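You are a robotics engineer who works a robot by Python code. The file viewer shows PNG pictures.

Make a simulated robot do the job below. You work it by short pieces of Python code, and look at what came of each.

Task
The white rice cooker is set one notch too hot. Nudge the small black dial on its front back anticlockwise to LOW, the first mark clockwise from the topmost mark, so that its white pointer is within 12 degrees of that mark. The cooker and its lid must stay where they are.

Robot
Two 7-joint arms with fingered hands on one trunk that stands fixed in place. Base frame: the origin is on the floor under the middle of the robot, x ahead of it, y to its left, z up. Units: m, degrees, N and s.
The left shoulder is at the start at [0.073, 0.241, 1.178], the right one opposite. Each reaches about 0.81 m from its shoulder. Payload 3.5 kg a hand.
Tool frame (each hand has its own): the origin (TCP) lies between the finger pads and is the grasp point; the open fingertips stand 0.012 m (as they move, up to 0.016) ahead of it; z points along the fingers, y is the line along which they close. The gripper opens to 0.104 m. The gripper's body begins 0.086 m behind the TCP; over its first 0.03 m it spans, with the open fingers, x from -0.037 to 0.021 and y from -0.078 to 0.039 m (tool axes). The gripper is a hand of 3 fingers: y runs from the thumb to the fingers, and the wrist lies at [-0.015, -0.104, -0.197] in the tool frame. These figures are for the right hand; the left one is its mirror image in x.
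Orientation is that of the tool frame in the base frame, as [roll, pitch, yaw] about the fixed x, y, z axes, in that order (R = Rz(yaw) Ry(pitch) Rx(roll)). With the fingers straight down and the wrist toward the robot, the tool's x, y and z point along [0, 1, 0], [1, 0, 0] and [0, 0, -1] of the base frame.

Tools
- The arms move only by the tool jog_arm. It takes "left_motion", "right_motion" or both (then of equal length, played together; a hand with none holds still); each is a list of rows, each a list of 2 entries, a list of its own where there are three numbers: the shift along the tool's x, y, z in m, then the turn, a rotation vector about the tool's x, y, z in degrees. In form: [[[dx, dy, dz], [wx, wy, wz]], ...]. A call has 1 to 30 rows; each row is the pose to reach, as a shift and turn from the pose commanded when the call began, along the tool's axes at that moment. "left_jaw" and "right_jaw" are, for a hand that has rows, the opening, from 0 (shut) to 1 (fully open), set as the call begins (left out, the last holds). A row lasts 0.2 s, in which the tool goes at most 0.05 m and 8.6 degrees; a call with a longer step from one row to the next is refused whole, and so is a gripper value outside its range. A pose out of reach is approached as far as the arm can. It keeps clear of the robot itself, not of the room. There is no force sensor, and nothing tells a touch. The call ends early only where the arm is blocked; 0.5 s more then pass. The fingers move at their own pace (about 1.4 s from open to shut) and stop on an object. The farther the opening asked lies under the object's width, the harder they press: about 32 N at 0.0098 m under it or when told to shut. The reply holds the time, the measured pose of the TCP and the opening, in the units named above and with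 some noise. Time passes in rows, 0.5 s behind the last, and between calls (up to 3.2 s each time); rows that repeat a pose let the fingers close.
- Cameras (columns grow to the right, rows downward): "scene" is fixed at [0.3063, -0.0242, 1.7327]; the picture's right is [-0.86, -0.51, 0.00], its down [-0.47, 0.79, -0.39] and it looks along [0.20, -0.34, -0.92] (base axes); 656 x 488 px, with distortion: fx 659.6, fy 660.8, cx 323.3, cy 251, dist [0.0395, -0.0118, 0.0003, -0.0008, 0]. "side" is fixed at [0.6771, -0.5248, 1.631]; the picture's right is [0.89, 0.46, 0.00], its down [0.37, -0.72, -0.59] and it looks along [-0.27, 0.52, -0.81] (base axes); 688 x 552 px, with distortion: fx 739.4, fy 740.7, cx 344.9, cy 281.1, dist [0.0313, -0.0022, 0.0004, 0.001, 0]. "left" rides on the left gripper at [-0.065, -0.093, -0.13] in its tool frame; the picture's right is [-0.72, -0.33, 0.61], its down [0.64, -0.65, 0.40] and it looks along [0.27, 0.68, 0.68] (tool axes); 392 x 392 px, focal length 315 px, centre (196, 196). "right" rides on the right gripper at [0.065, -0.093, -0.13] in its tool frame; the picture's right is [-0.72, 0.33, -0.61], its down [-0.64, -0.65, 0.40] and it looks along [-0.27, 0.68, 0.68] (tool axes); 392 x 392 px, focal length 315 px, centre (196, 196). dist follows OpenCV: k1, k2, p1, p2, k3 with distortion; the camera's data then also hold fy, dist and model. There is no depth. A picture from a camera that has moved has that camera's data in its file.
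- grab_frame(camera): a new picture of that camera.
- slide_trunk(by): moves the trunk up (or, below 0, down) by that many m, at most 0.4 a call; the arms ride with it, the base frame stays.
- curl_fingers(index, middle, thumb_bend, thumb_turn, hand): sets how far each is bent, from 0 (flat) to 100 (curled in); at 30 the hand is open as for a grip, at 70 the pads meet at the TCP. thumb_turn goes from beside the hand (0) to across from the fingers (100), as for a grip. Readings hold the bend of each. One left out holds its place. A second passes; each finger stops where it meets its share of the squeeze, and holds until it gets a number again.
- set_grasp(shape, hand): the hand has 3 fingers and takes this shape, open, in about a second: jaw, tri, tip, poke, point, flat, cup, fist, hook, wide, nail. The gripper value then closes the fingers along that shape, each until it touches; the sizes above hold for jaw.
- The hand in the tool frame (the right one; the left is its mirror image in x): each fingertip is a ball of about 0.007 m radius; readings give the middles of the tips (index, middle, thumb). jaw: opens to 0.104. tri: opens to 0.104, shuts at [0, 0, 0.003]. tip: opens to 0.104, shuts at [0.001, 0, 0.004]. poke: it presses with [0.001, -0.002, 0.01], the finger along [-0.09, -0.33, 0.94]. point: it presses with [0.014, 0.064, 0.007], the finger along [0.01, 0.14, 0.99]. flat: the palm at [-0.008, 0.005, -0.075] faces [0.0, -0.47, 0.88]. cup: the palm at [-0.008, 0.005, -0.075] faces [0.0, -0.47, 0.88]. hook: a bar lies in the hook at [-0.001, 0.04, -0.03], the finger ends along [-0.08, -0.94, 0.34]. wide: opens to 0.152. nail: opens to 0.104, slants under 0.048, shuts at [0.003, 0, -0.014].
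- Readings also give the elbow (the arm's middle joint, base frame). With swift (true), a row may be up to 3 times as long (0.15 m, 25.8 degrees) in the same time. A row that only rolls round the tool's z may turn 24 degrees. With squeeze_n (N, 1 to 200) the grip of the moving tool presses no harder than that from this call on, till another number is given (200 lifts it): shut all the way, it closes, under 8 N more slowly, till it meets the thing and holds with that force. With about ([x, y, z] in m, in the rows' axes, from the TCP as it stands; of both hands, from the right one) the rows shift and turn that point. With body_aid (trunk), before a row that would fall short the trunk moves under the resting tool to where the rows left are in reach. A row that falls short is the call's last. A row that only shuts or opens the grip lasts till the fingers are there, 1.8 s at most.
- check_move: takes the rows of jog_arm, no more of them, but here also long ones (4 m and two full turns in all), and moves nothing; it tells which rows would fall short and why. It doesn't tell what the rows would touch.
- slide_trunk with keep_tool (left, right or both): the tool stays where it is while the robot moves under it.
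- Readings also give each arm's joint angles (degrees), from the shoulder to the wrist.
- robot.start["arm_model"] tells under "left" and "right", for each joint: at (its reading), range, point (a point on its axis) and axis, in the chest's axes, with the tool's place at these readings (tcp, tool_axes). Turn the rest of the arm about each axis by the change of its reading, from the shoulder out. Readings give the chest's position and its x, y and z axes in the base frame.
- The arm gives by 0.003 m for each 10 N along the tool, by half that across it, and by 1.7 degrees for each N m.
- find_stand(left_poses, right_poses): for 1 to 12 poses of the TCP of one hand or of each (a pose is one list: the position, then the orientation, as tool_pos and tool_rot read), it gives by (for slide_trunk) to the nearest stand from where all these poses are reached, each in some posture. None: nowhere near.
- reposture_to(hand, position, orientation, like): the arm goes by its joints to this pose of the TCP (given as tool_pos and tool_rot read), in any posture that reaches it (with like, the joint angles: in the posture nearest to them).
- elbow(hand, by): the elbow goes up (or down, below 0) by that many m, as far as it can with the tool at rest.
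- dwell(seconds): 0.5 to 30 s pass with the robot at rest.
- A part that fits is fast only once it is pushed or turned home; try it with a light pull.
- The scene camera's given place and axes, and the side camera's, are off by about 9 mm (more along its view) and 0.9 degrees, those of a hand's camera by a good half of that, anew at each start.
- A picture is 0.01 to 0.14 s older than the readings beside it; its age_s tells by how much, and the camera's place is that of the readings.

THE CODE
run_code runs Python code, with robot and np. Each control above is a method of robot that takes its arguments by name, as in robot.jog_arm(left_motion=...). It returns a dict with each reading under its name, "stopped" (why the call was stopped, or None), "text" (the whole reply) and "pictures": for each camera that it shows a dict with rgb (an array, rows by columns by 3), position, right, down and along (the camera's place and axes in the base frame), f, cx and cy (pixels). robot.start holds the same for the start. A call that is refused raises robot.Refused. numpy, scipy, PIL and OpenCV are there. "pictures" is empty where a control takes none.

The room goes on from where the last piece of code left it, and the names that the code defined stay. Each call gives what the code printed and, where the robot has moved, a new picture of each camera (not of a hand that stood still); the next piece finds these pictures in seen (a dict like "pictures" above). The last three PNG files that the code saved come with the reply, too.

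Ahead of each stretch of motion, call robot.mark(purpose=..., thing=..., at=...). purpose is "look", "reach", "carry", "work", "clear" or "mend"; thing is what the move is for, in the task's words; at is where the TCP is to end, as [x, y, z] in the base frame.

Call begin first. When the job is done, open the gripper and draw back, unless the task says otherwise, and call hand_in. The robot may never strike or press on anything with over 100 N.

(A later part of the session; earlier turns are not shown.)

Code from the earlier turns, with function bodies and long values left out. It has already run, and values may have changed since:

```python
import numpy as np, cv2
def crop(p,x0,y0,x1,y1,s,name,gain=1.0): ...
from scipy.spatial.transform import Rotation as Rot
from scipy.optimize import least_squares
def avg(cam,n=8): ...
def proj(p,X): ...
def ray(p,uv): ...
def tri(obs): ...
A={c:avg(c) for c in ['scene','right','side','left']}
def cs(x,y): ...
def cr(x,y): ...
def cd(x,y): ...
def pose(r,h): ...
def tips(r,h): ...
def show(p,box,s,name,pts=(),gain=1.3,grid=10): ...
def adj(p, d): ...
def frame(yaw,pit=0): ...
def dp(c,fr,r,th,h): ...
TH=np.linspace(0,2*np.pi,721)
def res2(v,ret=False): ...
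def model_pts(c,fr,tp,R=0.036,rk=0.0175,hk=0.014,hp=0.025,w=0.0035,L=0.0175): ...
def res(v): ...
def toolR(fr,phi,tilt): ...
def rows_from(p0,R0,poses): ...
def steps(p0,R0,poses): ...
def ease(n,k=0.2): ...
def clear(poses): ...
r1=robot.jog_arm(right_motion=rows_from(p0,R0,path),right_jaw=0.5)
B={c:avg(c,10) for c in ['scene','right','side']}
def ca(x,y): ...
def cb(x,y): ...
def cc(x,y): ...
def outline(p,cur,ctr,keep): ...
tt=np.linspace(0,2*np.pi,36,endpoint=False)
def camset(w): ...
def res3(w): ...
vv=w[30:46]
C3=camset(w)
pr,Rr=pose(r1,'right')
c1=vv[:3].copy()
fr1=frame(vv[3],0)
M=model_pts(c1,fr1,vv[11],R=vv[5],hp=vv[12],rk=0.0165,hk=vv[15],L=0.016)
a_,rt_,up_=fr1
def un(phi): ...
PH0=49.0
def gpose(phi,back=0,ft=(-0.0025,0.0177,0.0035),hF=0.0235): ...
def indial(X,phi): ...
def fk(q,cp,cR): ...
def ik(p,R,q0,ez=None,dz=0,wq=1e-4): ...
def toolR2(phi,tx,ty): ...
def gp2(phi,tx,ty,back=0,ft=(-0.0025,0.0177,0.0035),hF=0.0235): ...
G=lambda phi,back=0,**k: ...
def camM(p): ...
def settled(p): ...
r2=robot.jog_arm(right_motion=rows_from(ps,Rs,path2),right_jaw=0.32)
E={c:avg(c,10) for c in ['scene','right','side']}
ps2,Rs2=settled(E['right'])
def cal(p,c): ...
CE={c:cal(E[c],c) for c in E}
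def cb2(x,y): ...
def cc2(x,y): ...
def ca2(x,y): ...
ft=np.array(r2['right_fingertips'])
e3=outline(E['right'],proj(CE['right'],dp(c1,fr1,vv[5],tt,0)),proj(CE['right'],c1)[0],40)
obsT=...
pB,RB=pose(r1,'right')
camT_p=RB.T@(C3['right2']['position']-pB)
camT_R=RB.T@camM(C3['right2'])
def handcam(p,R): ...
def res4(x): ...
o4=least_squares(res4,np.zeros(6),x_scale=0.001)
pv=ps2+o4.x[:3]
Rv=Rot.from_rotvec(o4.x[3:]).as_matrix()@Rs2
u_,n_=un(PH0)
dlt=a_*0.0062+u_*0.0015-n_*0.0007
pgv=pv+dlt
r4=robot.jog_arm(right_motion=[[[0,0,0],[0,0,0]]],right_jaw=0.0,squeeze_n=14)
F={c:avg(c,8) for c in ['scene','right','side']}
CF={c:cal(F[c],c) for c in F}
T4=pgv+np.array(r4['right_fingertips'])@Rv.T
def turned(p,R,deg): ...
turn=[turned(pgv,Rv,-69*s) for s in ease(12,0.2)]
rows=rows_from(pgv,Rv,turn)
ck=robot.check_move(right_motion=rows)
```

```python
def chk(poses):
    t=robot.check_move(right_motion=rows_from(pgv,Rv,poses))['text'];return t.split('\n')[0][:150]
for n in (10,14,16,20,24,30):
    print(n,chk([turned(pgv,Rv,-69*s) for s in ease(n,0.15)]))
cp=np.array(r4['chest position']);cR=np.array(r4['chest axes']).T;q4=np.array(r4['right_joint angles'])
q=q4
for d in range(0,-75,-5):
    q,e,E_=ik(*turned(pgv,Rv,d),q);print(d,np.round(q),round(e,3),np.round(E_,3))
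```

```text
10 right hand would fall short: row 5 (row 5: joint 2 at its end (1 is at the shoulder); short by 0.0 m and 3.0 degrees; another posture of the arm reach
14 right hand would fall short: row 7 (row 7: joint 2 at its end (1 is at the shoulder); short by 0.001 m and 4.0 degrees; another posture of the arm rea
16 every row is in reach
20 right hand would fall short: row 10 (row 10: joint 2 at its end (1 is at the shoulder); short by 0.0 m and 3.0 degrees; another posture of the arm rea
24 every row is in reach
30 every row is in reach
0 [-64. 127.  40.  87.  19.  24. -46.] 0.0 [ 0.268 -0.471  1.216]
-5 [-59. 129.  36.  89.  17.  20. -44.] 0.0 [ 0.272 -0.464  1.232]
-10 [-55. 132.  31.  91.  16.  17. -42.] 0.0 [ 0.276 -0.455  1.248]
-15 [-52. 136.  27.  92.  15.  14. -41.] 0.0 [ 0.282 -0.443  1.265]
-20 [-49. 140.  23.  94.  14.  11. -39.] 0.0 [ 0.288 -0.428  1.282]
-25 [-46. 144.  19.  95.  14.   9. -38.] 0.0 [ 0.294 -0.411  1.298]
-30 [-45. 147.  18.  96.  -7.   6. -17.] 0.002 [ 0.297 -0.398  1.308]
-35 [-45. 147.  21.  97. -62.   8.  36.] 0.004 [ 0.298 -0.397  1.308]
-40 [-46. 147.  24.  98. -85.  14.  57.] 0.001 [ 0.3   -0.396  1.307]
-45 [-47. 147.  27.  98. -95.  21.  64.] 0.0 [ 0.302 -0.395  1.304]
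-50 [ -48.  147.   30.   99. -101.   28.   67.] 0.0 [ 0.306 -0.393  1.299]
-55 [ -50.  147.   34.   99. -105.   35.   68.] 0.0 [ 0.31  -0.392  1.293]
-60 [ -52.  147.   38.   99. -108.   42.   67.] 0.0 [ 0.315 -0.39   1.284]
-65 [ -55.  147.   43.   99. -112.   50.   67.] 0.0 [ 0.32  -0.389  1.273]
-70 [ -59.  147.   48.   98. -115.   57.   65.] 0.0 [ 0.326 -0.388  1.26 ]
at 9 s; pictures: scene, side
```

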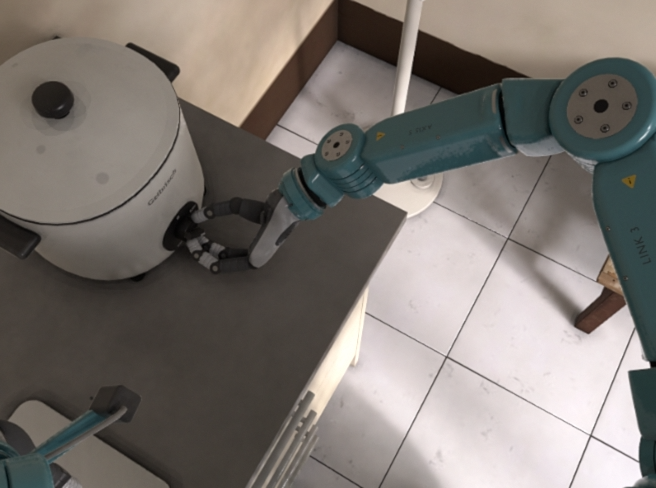

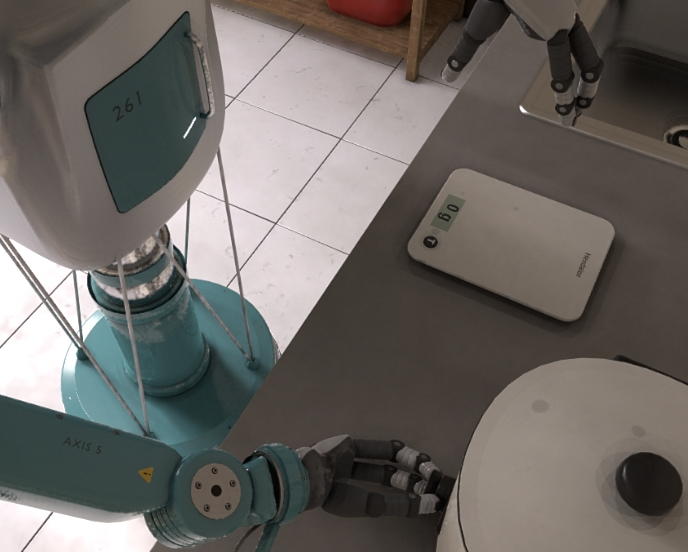

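```python
st=np.array([1.5,3,4,4.5,4.5,4,3,2.2,1.8,1.5,1.4,1.4,1.5,1.8,2.2,2.8,3.5,4,4.5,4.5,4.2,3.5,2.5,1.2]);angs=np.cumsum(st)/st.sum()*69
turn=[turned(pgv,Rv,-d) for d in angs]
rows=rows_from(pgv,Rv,turn)
ck=robot.check_move(right_motion=rows);print(ck['text'])
if 'every row is in reach' in ck['text']:
    robot.mark(purpose="work",thing="the small black dial",at=[float(x) for x in turn[-1][0]])
    r5=robot.jog_arm(right_motion=rows);print(r5['text'])
    pe,Re=turn[-1];print(pe,Rot.from_matrix(Re).as_euler('xyz',degrees=True))
    H={c:avg(c,8) for c in ['scene','right','side']};CH={c:cal(H[c],c) for c in H}
    M70=model_pts(c1,fr1,np.radians(70),R=vv[5],hp=vv[12],rk=0.0165,hk=vv[15],L=0.016)
    show(H['right'],(110,190,260,340),6,'a.png',proj(handcam(pe,Re),M70),2.5)
    show(H['scene'],(155,185,265,295),8,'b.png',proj(CH['scene'],M70[96:]),2)
    show(H['side'],(370,425,480,540),8,'c.png',proj(CH['side'],M70[96:]),2)
```

```text
every row is in reach
right fingertips at the last pose, as now bent (base frame): [[0.641, -0.271, 0.956], [0.639, -0.255, 0.95], [0.649, -0.256, 0.981]]
time: 14.7
left_tool_pos: [0.5664, 0.0302, 1.1831]
left_tool_rot: [-180.0, 0.0, 90.0]
left_finger_gap: 0.1034
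left_shape: jaw
left_bend: [30.0, 30.0, 30.0, 97.0]
left_fingertips: [[-0.0061, 0.0583, 0.003], [0.0111, 0.0588, 0.0042], [0.0002, -0.0596, 0.0018]]
left_joint angles: [96.5, 2.9, -45.5, 81.0, 39.6, -114.8, 50.0]
left_elbow: [0.3742, 0.2327, 1.1913]
right_tool_pos: [0.6418, -0.2624, 0.9698]
right_tool_rot: [-111.7, -17.5, -84.1]
right_finger_gap: 0.0175
right_shape: jaw
right_bend: [65.0, 64.0, 62.0, 100.0]
right_fingertips: [[0.0062, 0.0147, 0.0033], [-0.011, 0.0148, 0.0037], [0.0011, -0.016, 0.0026]]
right_joint angles: [-59.7, 146.5, 47.4, 98.1, -115.7, 55.9, 65.7]
right_elbow: [0.3207, -0.3876, 1.2623]
right joints allow a turn about the tool's z of: [80.0, -10.0]
trunk travel left (down, up): [-0.275, 0.479]
chest position: [0.0518, -0.0006, 1.1838]
chest axes: [[0.9894, 0.0, -0.1449], [0.0, 1.0, 0.0001], [0.1449, -0.0001, 0.9894]]
[ 0.64328464 -0.26122118  0.96900682] [-111.84116095  -17.54688684  -84.13828307]
at 15 s; pictures: scene, right, side, a.png, b.png, c.png
```

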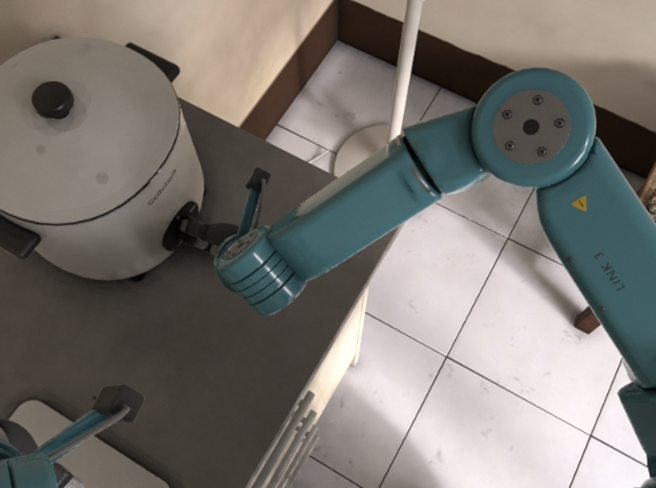

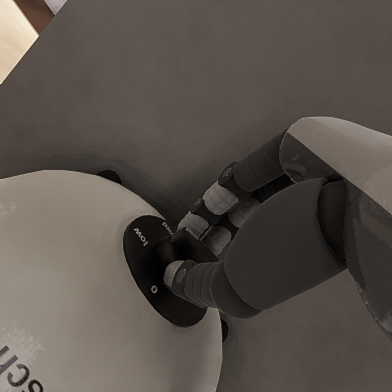

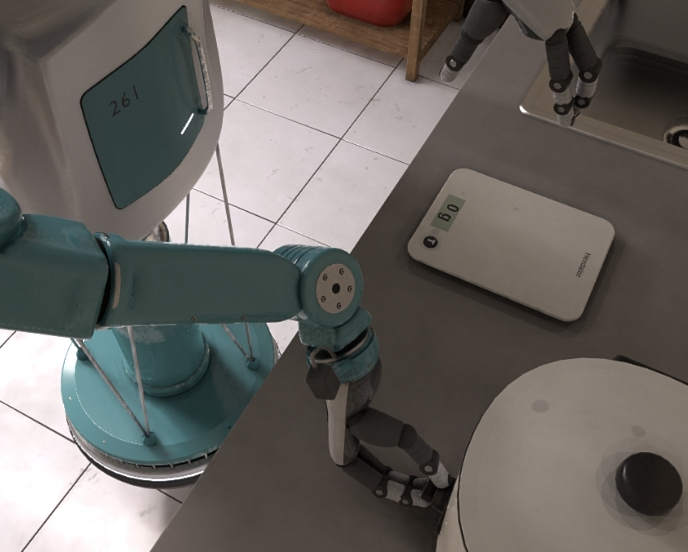

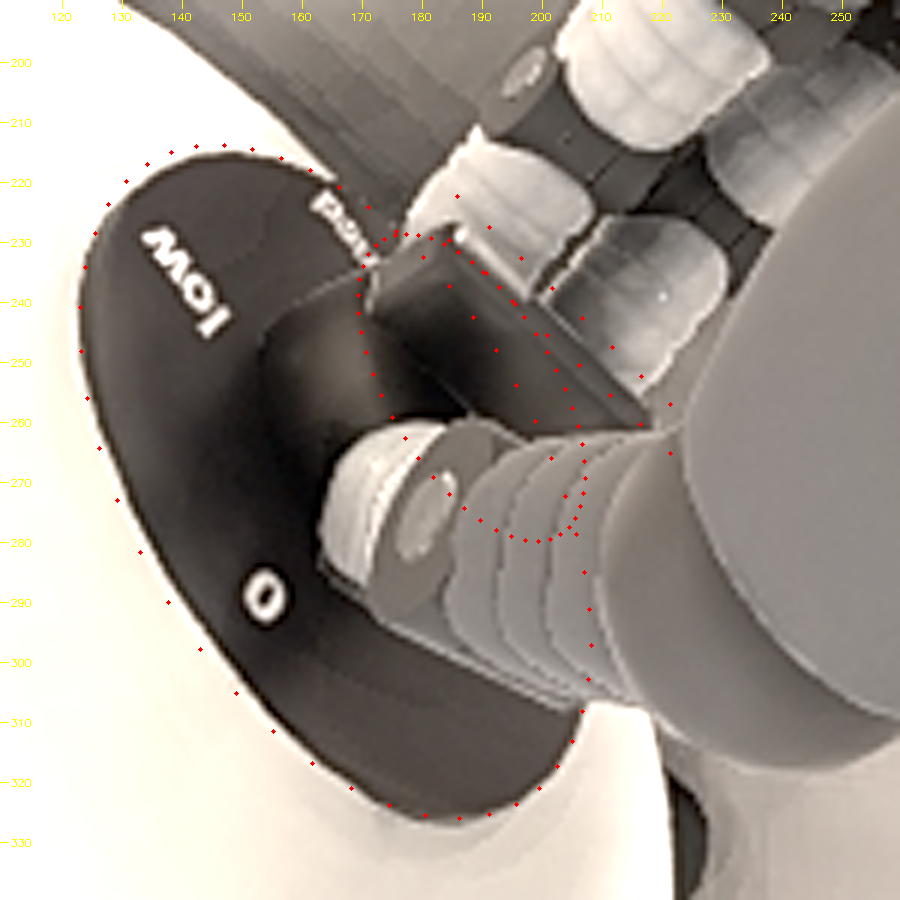

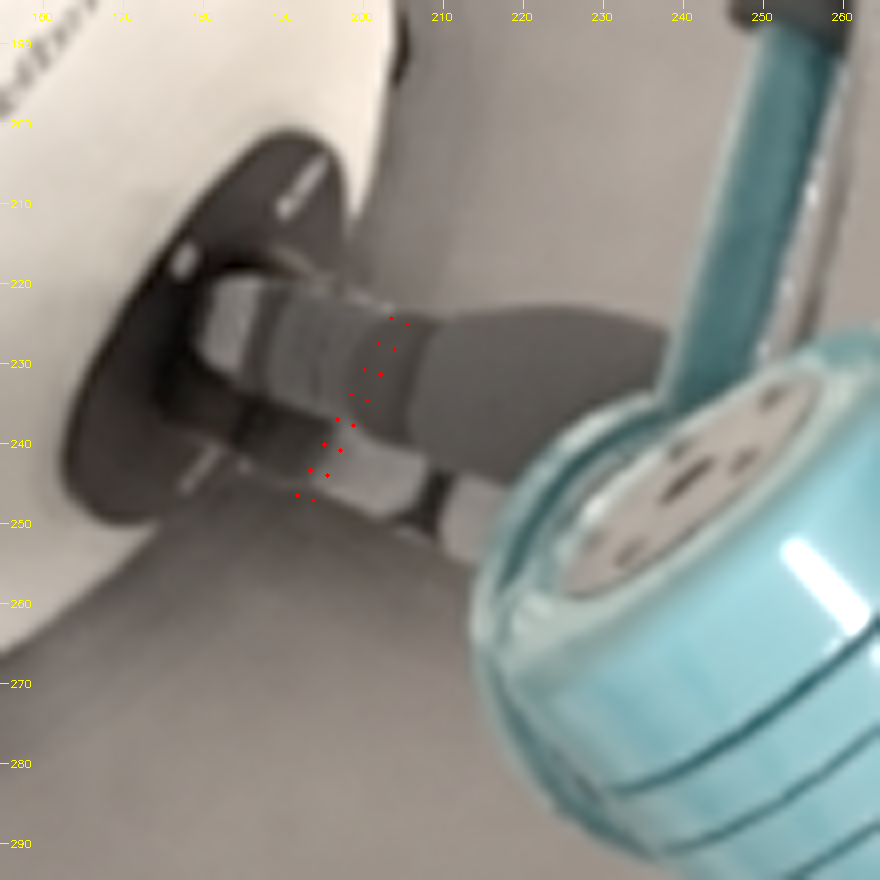

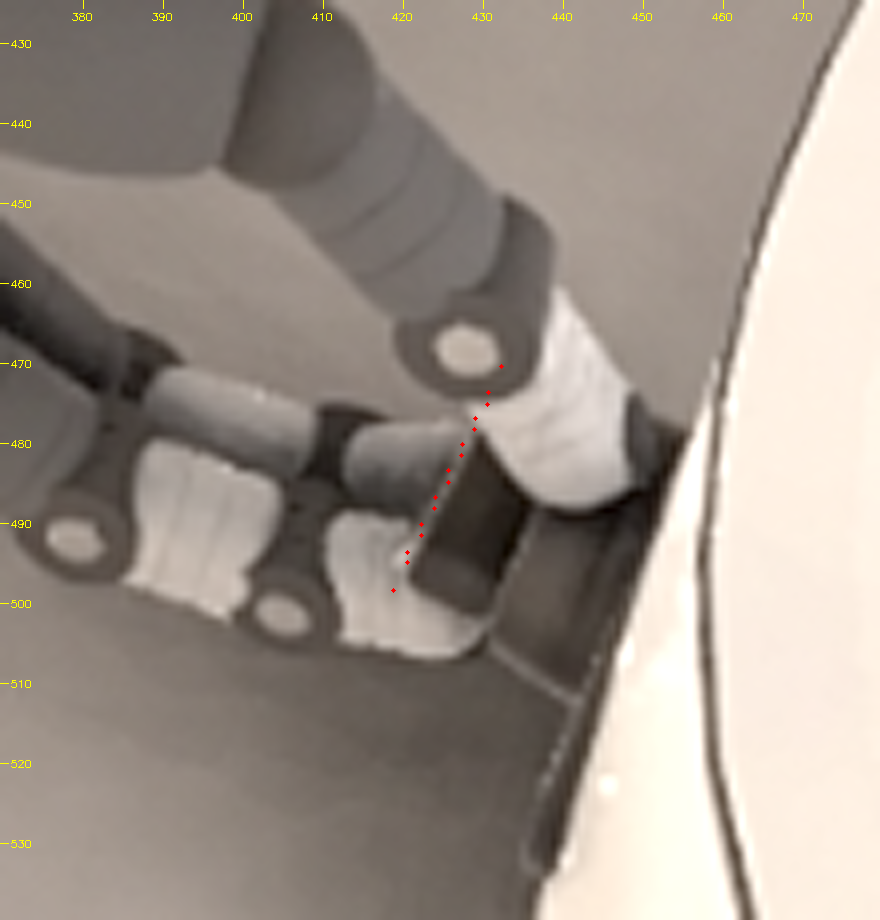

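```python
Z=np.array([0,0,1.])
out1=[(pe-a_*b+Z*h,Re) for b,h in ((0,0),(0,0),(0.005,0),(0.015,0),(0.03,0.005),(0.046,0.017),(0.06,0.032))]
out2=[(pe-a_*b+Z*h,Re) for b,h in ((0.07,0.044),(0.083,0.058),(0.094,0.069),(0.102,0.076),(0.107,0.079),(0.11,0.08))]
ck=robot.check_move(right_motion=rows_from(pe,Re,out1+out2));print(ck['text'])
if 'every row is in reach' in ck['text']:
    robot.mark(purpose="clear",thing="the small black dial",at=[float(x) for x in out2[-1][0]])
    r6=robot.jog_arm(right_motion=rows_from(pe,Re,out1),right_jaw=0.33);print(r6['stopped'])
    if r6['stopped'] is None:
        r7=robot.jog_arm(right_motion=rows_from(*out1[-1],out2),right_jaw=1.0);print(r7['text'])
    K={c:avg(c,8) for c in ['scene','right','side']};CK={c:cal(K[c],c) for c in K}
    uv=proj(CK['right'],c1)[0].astype(int);print(uv)
    box=(max(0,uv[0]-55),uv[1]-55,uv[0]+55,min(392,uv[1]+55))
    show(K['right'],box,9,'a.png',(),2.5)
    show(K['scene'],(140,180,230,270),10,'b.png',proj(CK['scene'],M70[96:]),2)
    show(K['side'],(400,440,490,540),9,'c.png',proj(CK['side'],M70[96:]),2)
```

```text
every row is in reach
right fingertips at the last pose, as now bent (base frame): [[0.531, -0.271, 1.036], [0.529, -0.256, 1.03], [0.539, -0.257, 1.062]]
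None
time: 18.9
left_tool_pos: [0.5658, 0.0318, 1.1828]
left_tool_rot: [-180.0, 0.0, 90.0]
left_finger_gap: 0.1034
left_shape: jaw
left_bend: [30.0, 30.0, 30.0, 97.0]
left_fingertips: [[-0.0061, 0.0583, 0.003], [0.0111, 0.0588, 0.0042], [0.0002, -0.0596, 0.0018]]
left_joint angles: [97.4, 2.7, -45.1, 80.7, 39.8, -115.3, 49.8]
left_elbow: [0.3765, 0.2327, 1.19]
right_tool_pos: [0.5326, -0.2609, 1.0478]
right_tool_rot: [-112.1, -17.6, -84.0]
right_finger_gap: 0.1031
right_shape: jaw
right_bend: [32.0, 30.0, 30.0, 97.0]
right_fingertips: [[0.0066, 0.0551, 0.0042], [-0.0112, 0.0582, 0.004], [-0.0003, -0.0592, 0.0018]]
right_joint angles: [-40.4, 135.2, 47.8, 126.7, -110.4, 69.3, 71.5]
right_elbow: [0.2612, -0.4392, 1.3124]
right joints allow a turn about the tool's z of: [100.0, -70.0]
trunk travel left (down, up): [-0.275, 0.479]
chest position: [0.0548, 0.0002, 1.1804]
chest axes: [[0.9888, 0.0, -0.1489], [0.0, 1.0, 0.0], [0.1489, 0.0, 0.9888]]
[116 281]
at 19 s; pictures: scene, right, side, a.png, b.png, c.png
```

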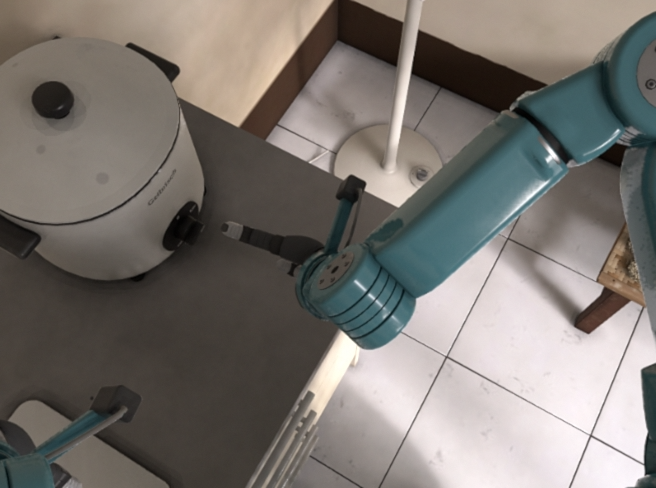

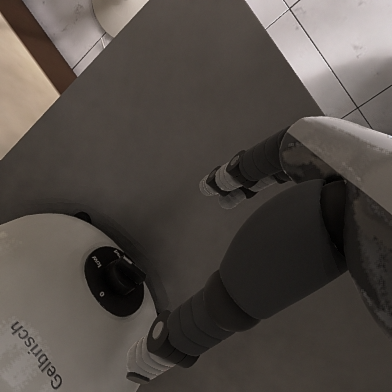

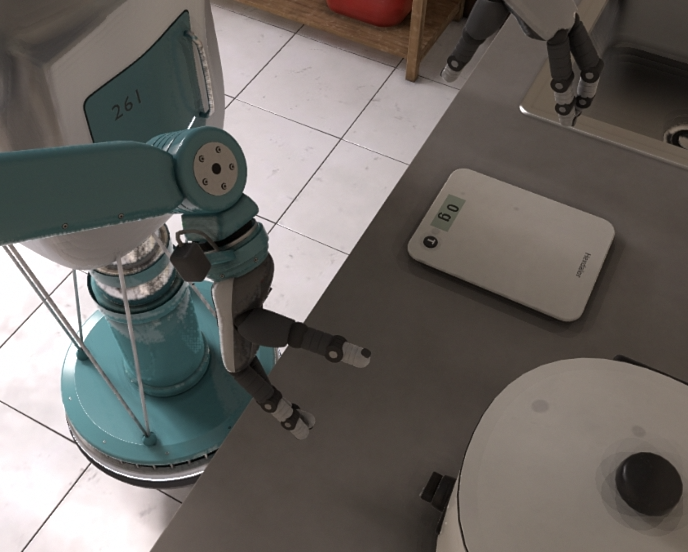

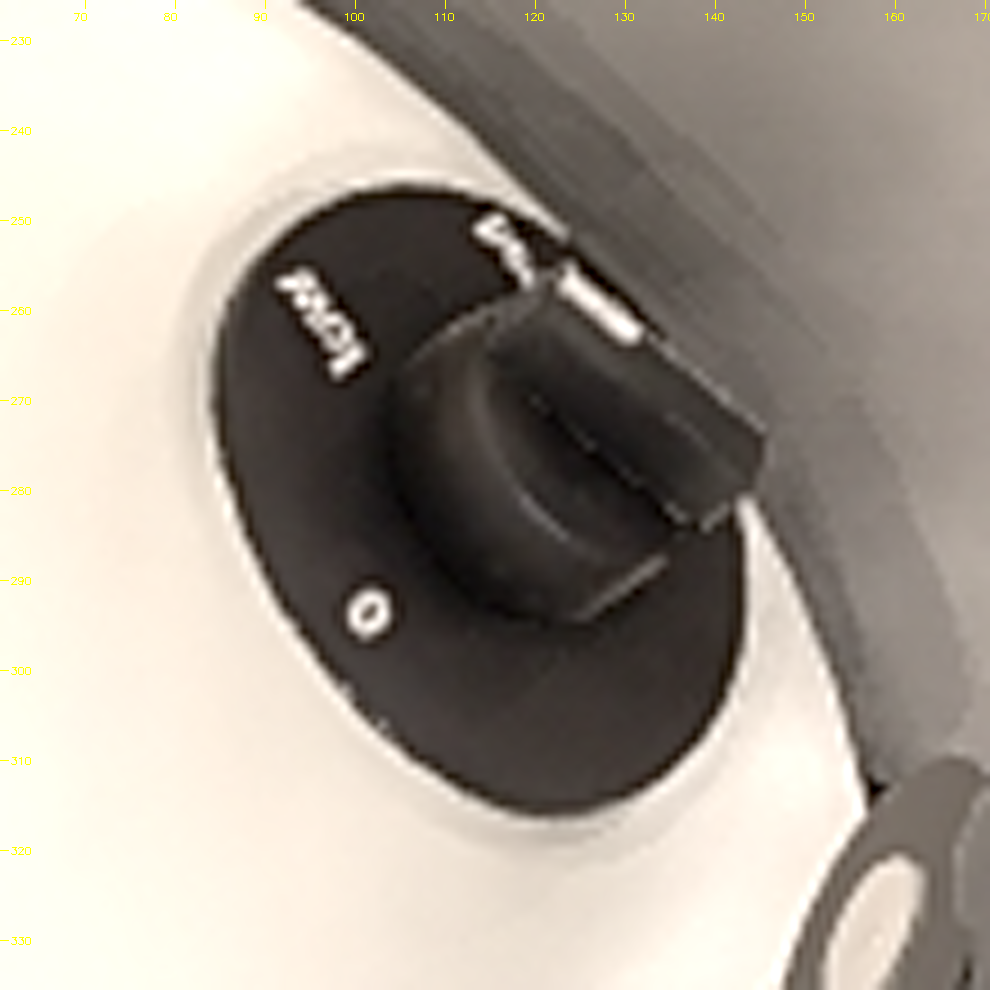

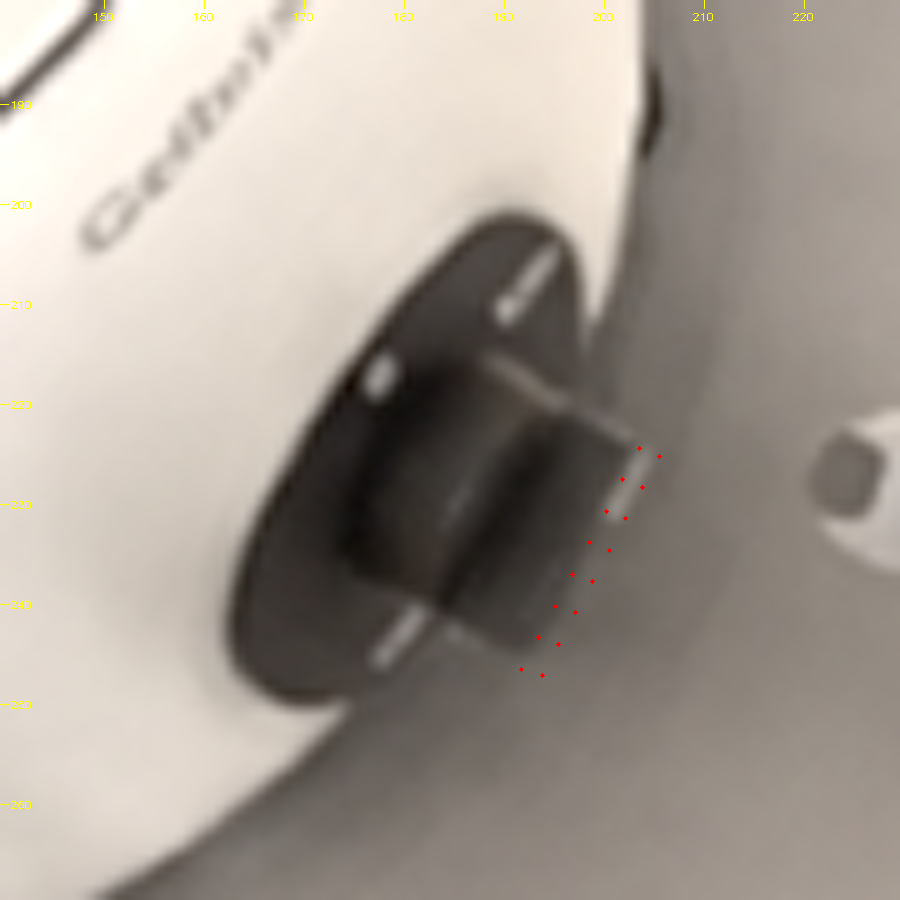

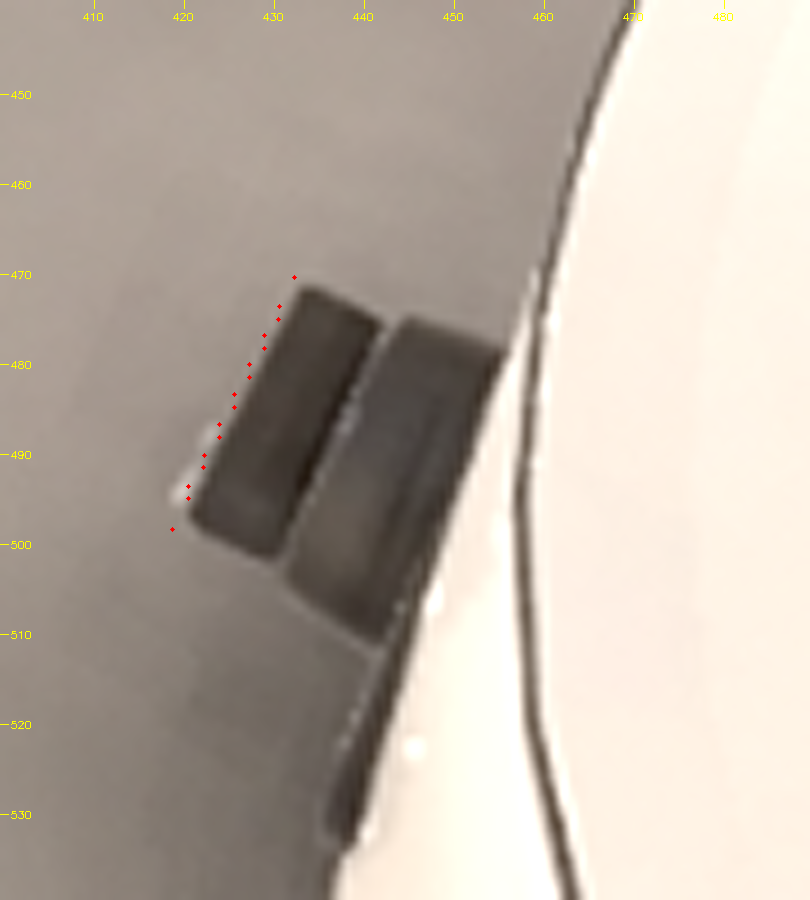

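```python
def ck_(x,y): return (box[0]+(x+.5)/9-.5,box[1]+(y+.5)/9-.5)
def onplane(p,uv,h):
    d=ray(p,uv);t=((c1-h*a_-p['position'])@a_)/(d@a_);X=p['position']+t*d-c1;return np.array([X@rt_,X@up_])
ang=lambda d: round(float(np.degrees(np.arctan2(d[0],d[1]))),1)
p=CK['right'];hp=vv[12]
print('pointer',ang(onplane(p,ck_(566,279),hp)-onplane(p,ck_(637,337),hp)))
print('rib edge',ang(onplane(p,ck_(645,338),hp)-onplane(p,ck_(765,433),hp)))
ctr=onplane(p,ck_(662,362),hp)
print('marks',[ang(onplane(p,ck_(*q),0)-ctr) for q in ((368,612),(322,323))])
ps_=CK['scene'];print('scene pointer',ang(onplane(ps_,cs(645,447),hp)-onplane(ps_,cs(612,519),hp)),'low',ang(onplane(ps_,cs(527,283),0)))
for c,(x0,y0,x1,y1) in (('scene',(0,30,160,280)),('side',(470,350,688,552))):
    g=lambda P_:np.float32(P_['rgb'][y0:y1,x0:x1].mean(2))
    print(c,'shift px',cv2.phaseCorrelate(g(A[c]),g(K[c]),cv2.createHanningWindow((x1-x0,y1-y0),cv2.CV_32F)))
```

```text
pointer 68.9
rib edge 67.7
marks [-3.9, 74.2]
scene pointer 61.1 low 75.8
scene shift px ((-0.04900570423329498, -0.025678808321814017), 0.9441171827316284)
side shift px ((0.5691200863884234, -0.01166047142235982), 0.9574992273275744)
at 19 s; pictures: none, as the robot has not moved
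```

```python
eK=outline(K['right'],proj(p,dp(c1,fr1,vv[5],tt,0)),proj(p,c1)[0],40)
def res5(x):
    c=c1+x[:3];r=list(x[:3]/0.003);cur=proj(p,dp(c,fr1,vv[5],TH,0))
    for q in eK:
        i=np.argmin(np.linalg.norm(cur[:-1]-q,axis=1));t=cur[i+1]-cur[i];t/=np.linalg.norm(t)
        r.append(t[0]*(q-cur[i])[1]-t[1]*(q-cur[i])[0])
    for th,q in((x[3],ck_(368,612)),(x[4],ck_(322,323))): r+=list(proj(p,dp(c,fr1,x[6],th,0))[0]-q)
    for rr,q in((x[8],ck_(637,337)),(x[9],ck_(566,279))): r+=list(proj(p,dp(c,fr1,rr,x[5],x[7]))[0]-q)
    r.append((x[7]-hp)/0.001)
    return np.array(r)
o5=least_squares(res5,[0,0,0,0,1.2,1.2,0.027,hp,0.005,0.015],x_scale=0.01);x=o5.x
print('0, LOW, pointer:',np.degrees(x[3:6]).round(1),np.round(x[:3]*1000,1),x[6:],np.abs(o5.fun).max())
ln=lambda cam,c,th:proj(cam,np.vstack([dp(c,fr1,rr,np.radians(th),hp) for rr in np.linspace(-0.02,0.024,12)]))
show(K['right'],box,9,'a.png',np.vstack([ln(p,c1+x[:3],t) for t in (58,82)]),2.5)
show(K['scene'],(140,180,230,270),10,'b.png',np.vstack([ln(ps_,c1,t) for t in (58,82)]),2)
print('side self-shift',cv2.phaseCorrelate(g(A['side']),g(A['side']),cv2.createHanningWindow((x1-x0,y1-y0),cv2.CV_32F)))
```

```text
0, LOW, pointer: [-0.9 73.3 69.7] [-0.1 -2.  -2.1] [0.0262817  0.02687762 0.00534053 0.01534425] 1.0586343956152202
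side self-shift ((0.49999999999995737, -2.842170943040401e-14), 1.0000000001279228)
at 19 s; pictures: a.png, b.png
```

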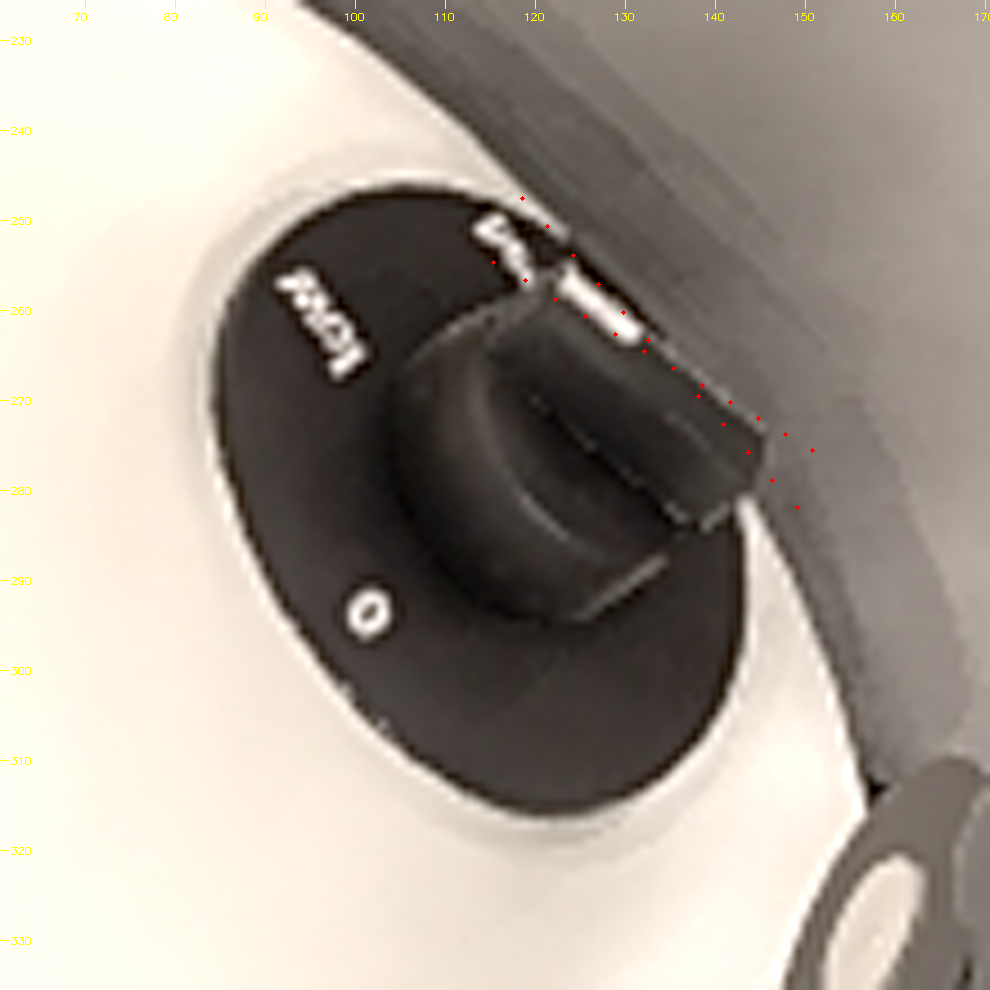

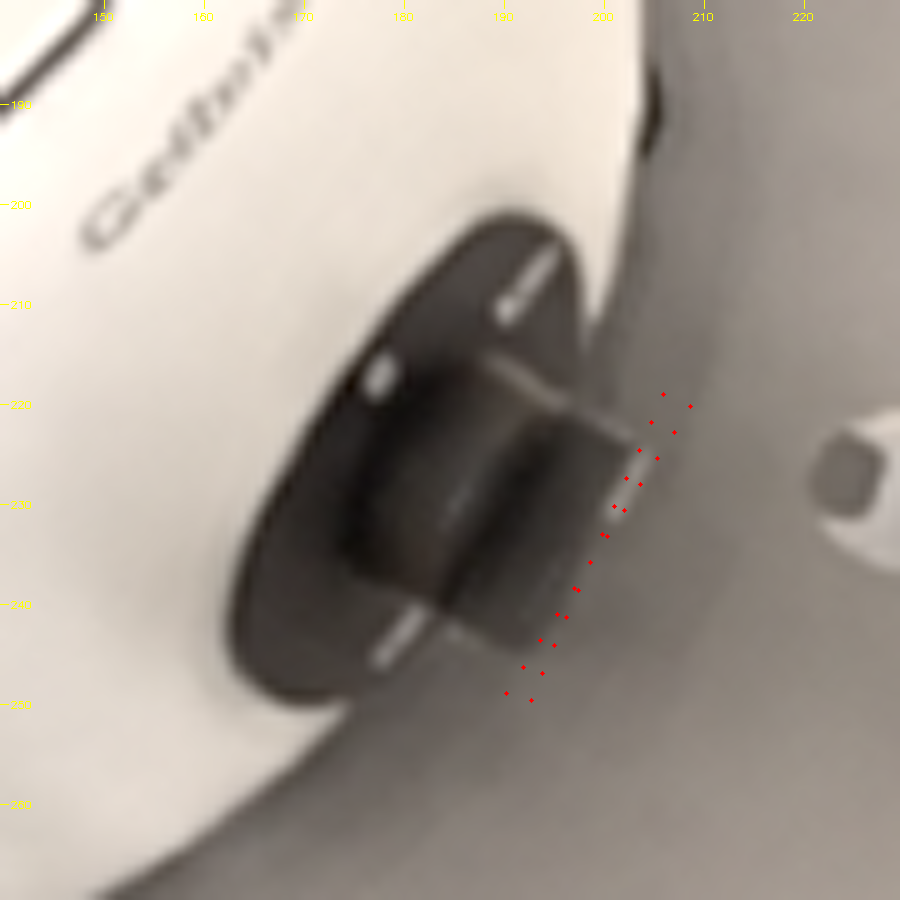

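Request:
hand_in()

```text
Handed in.
```

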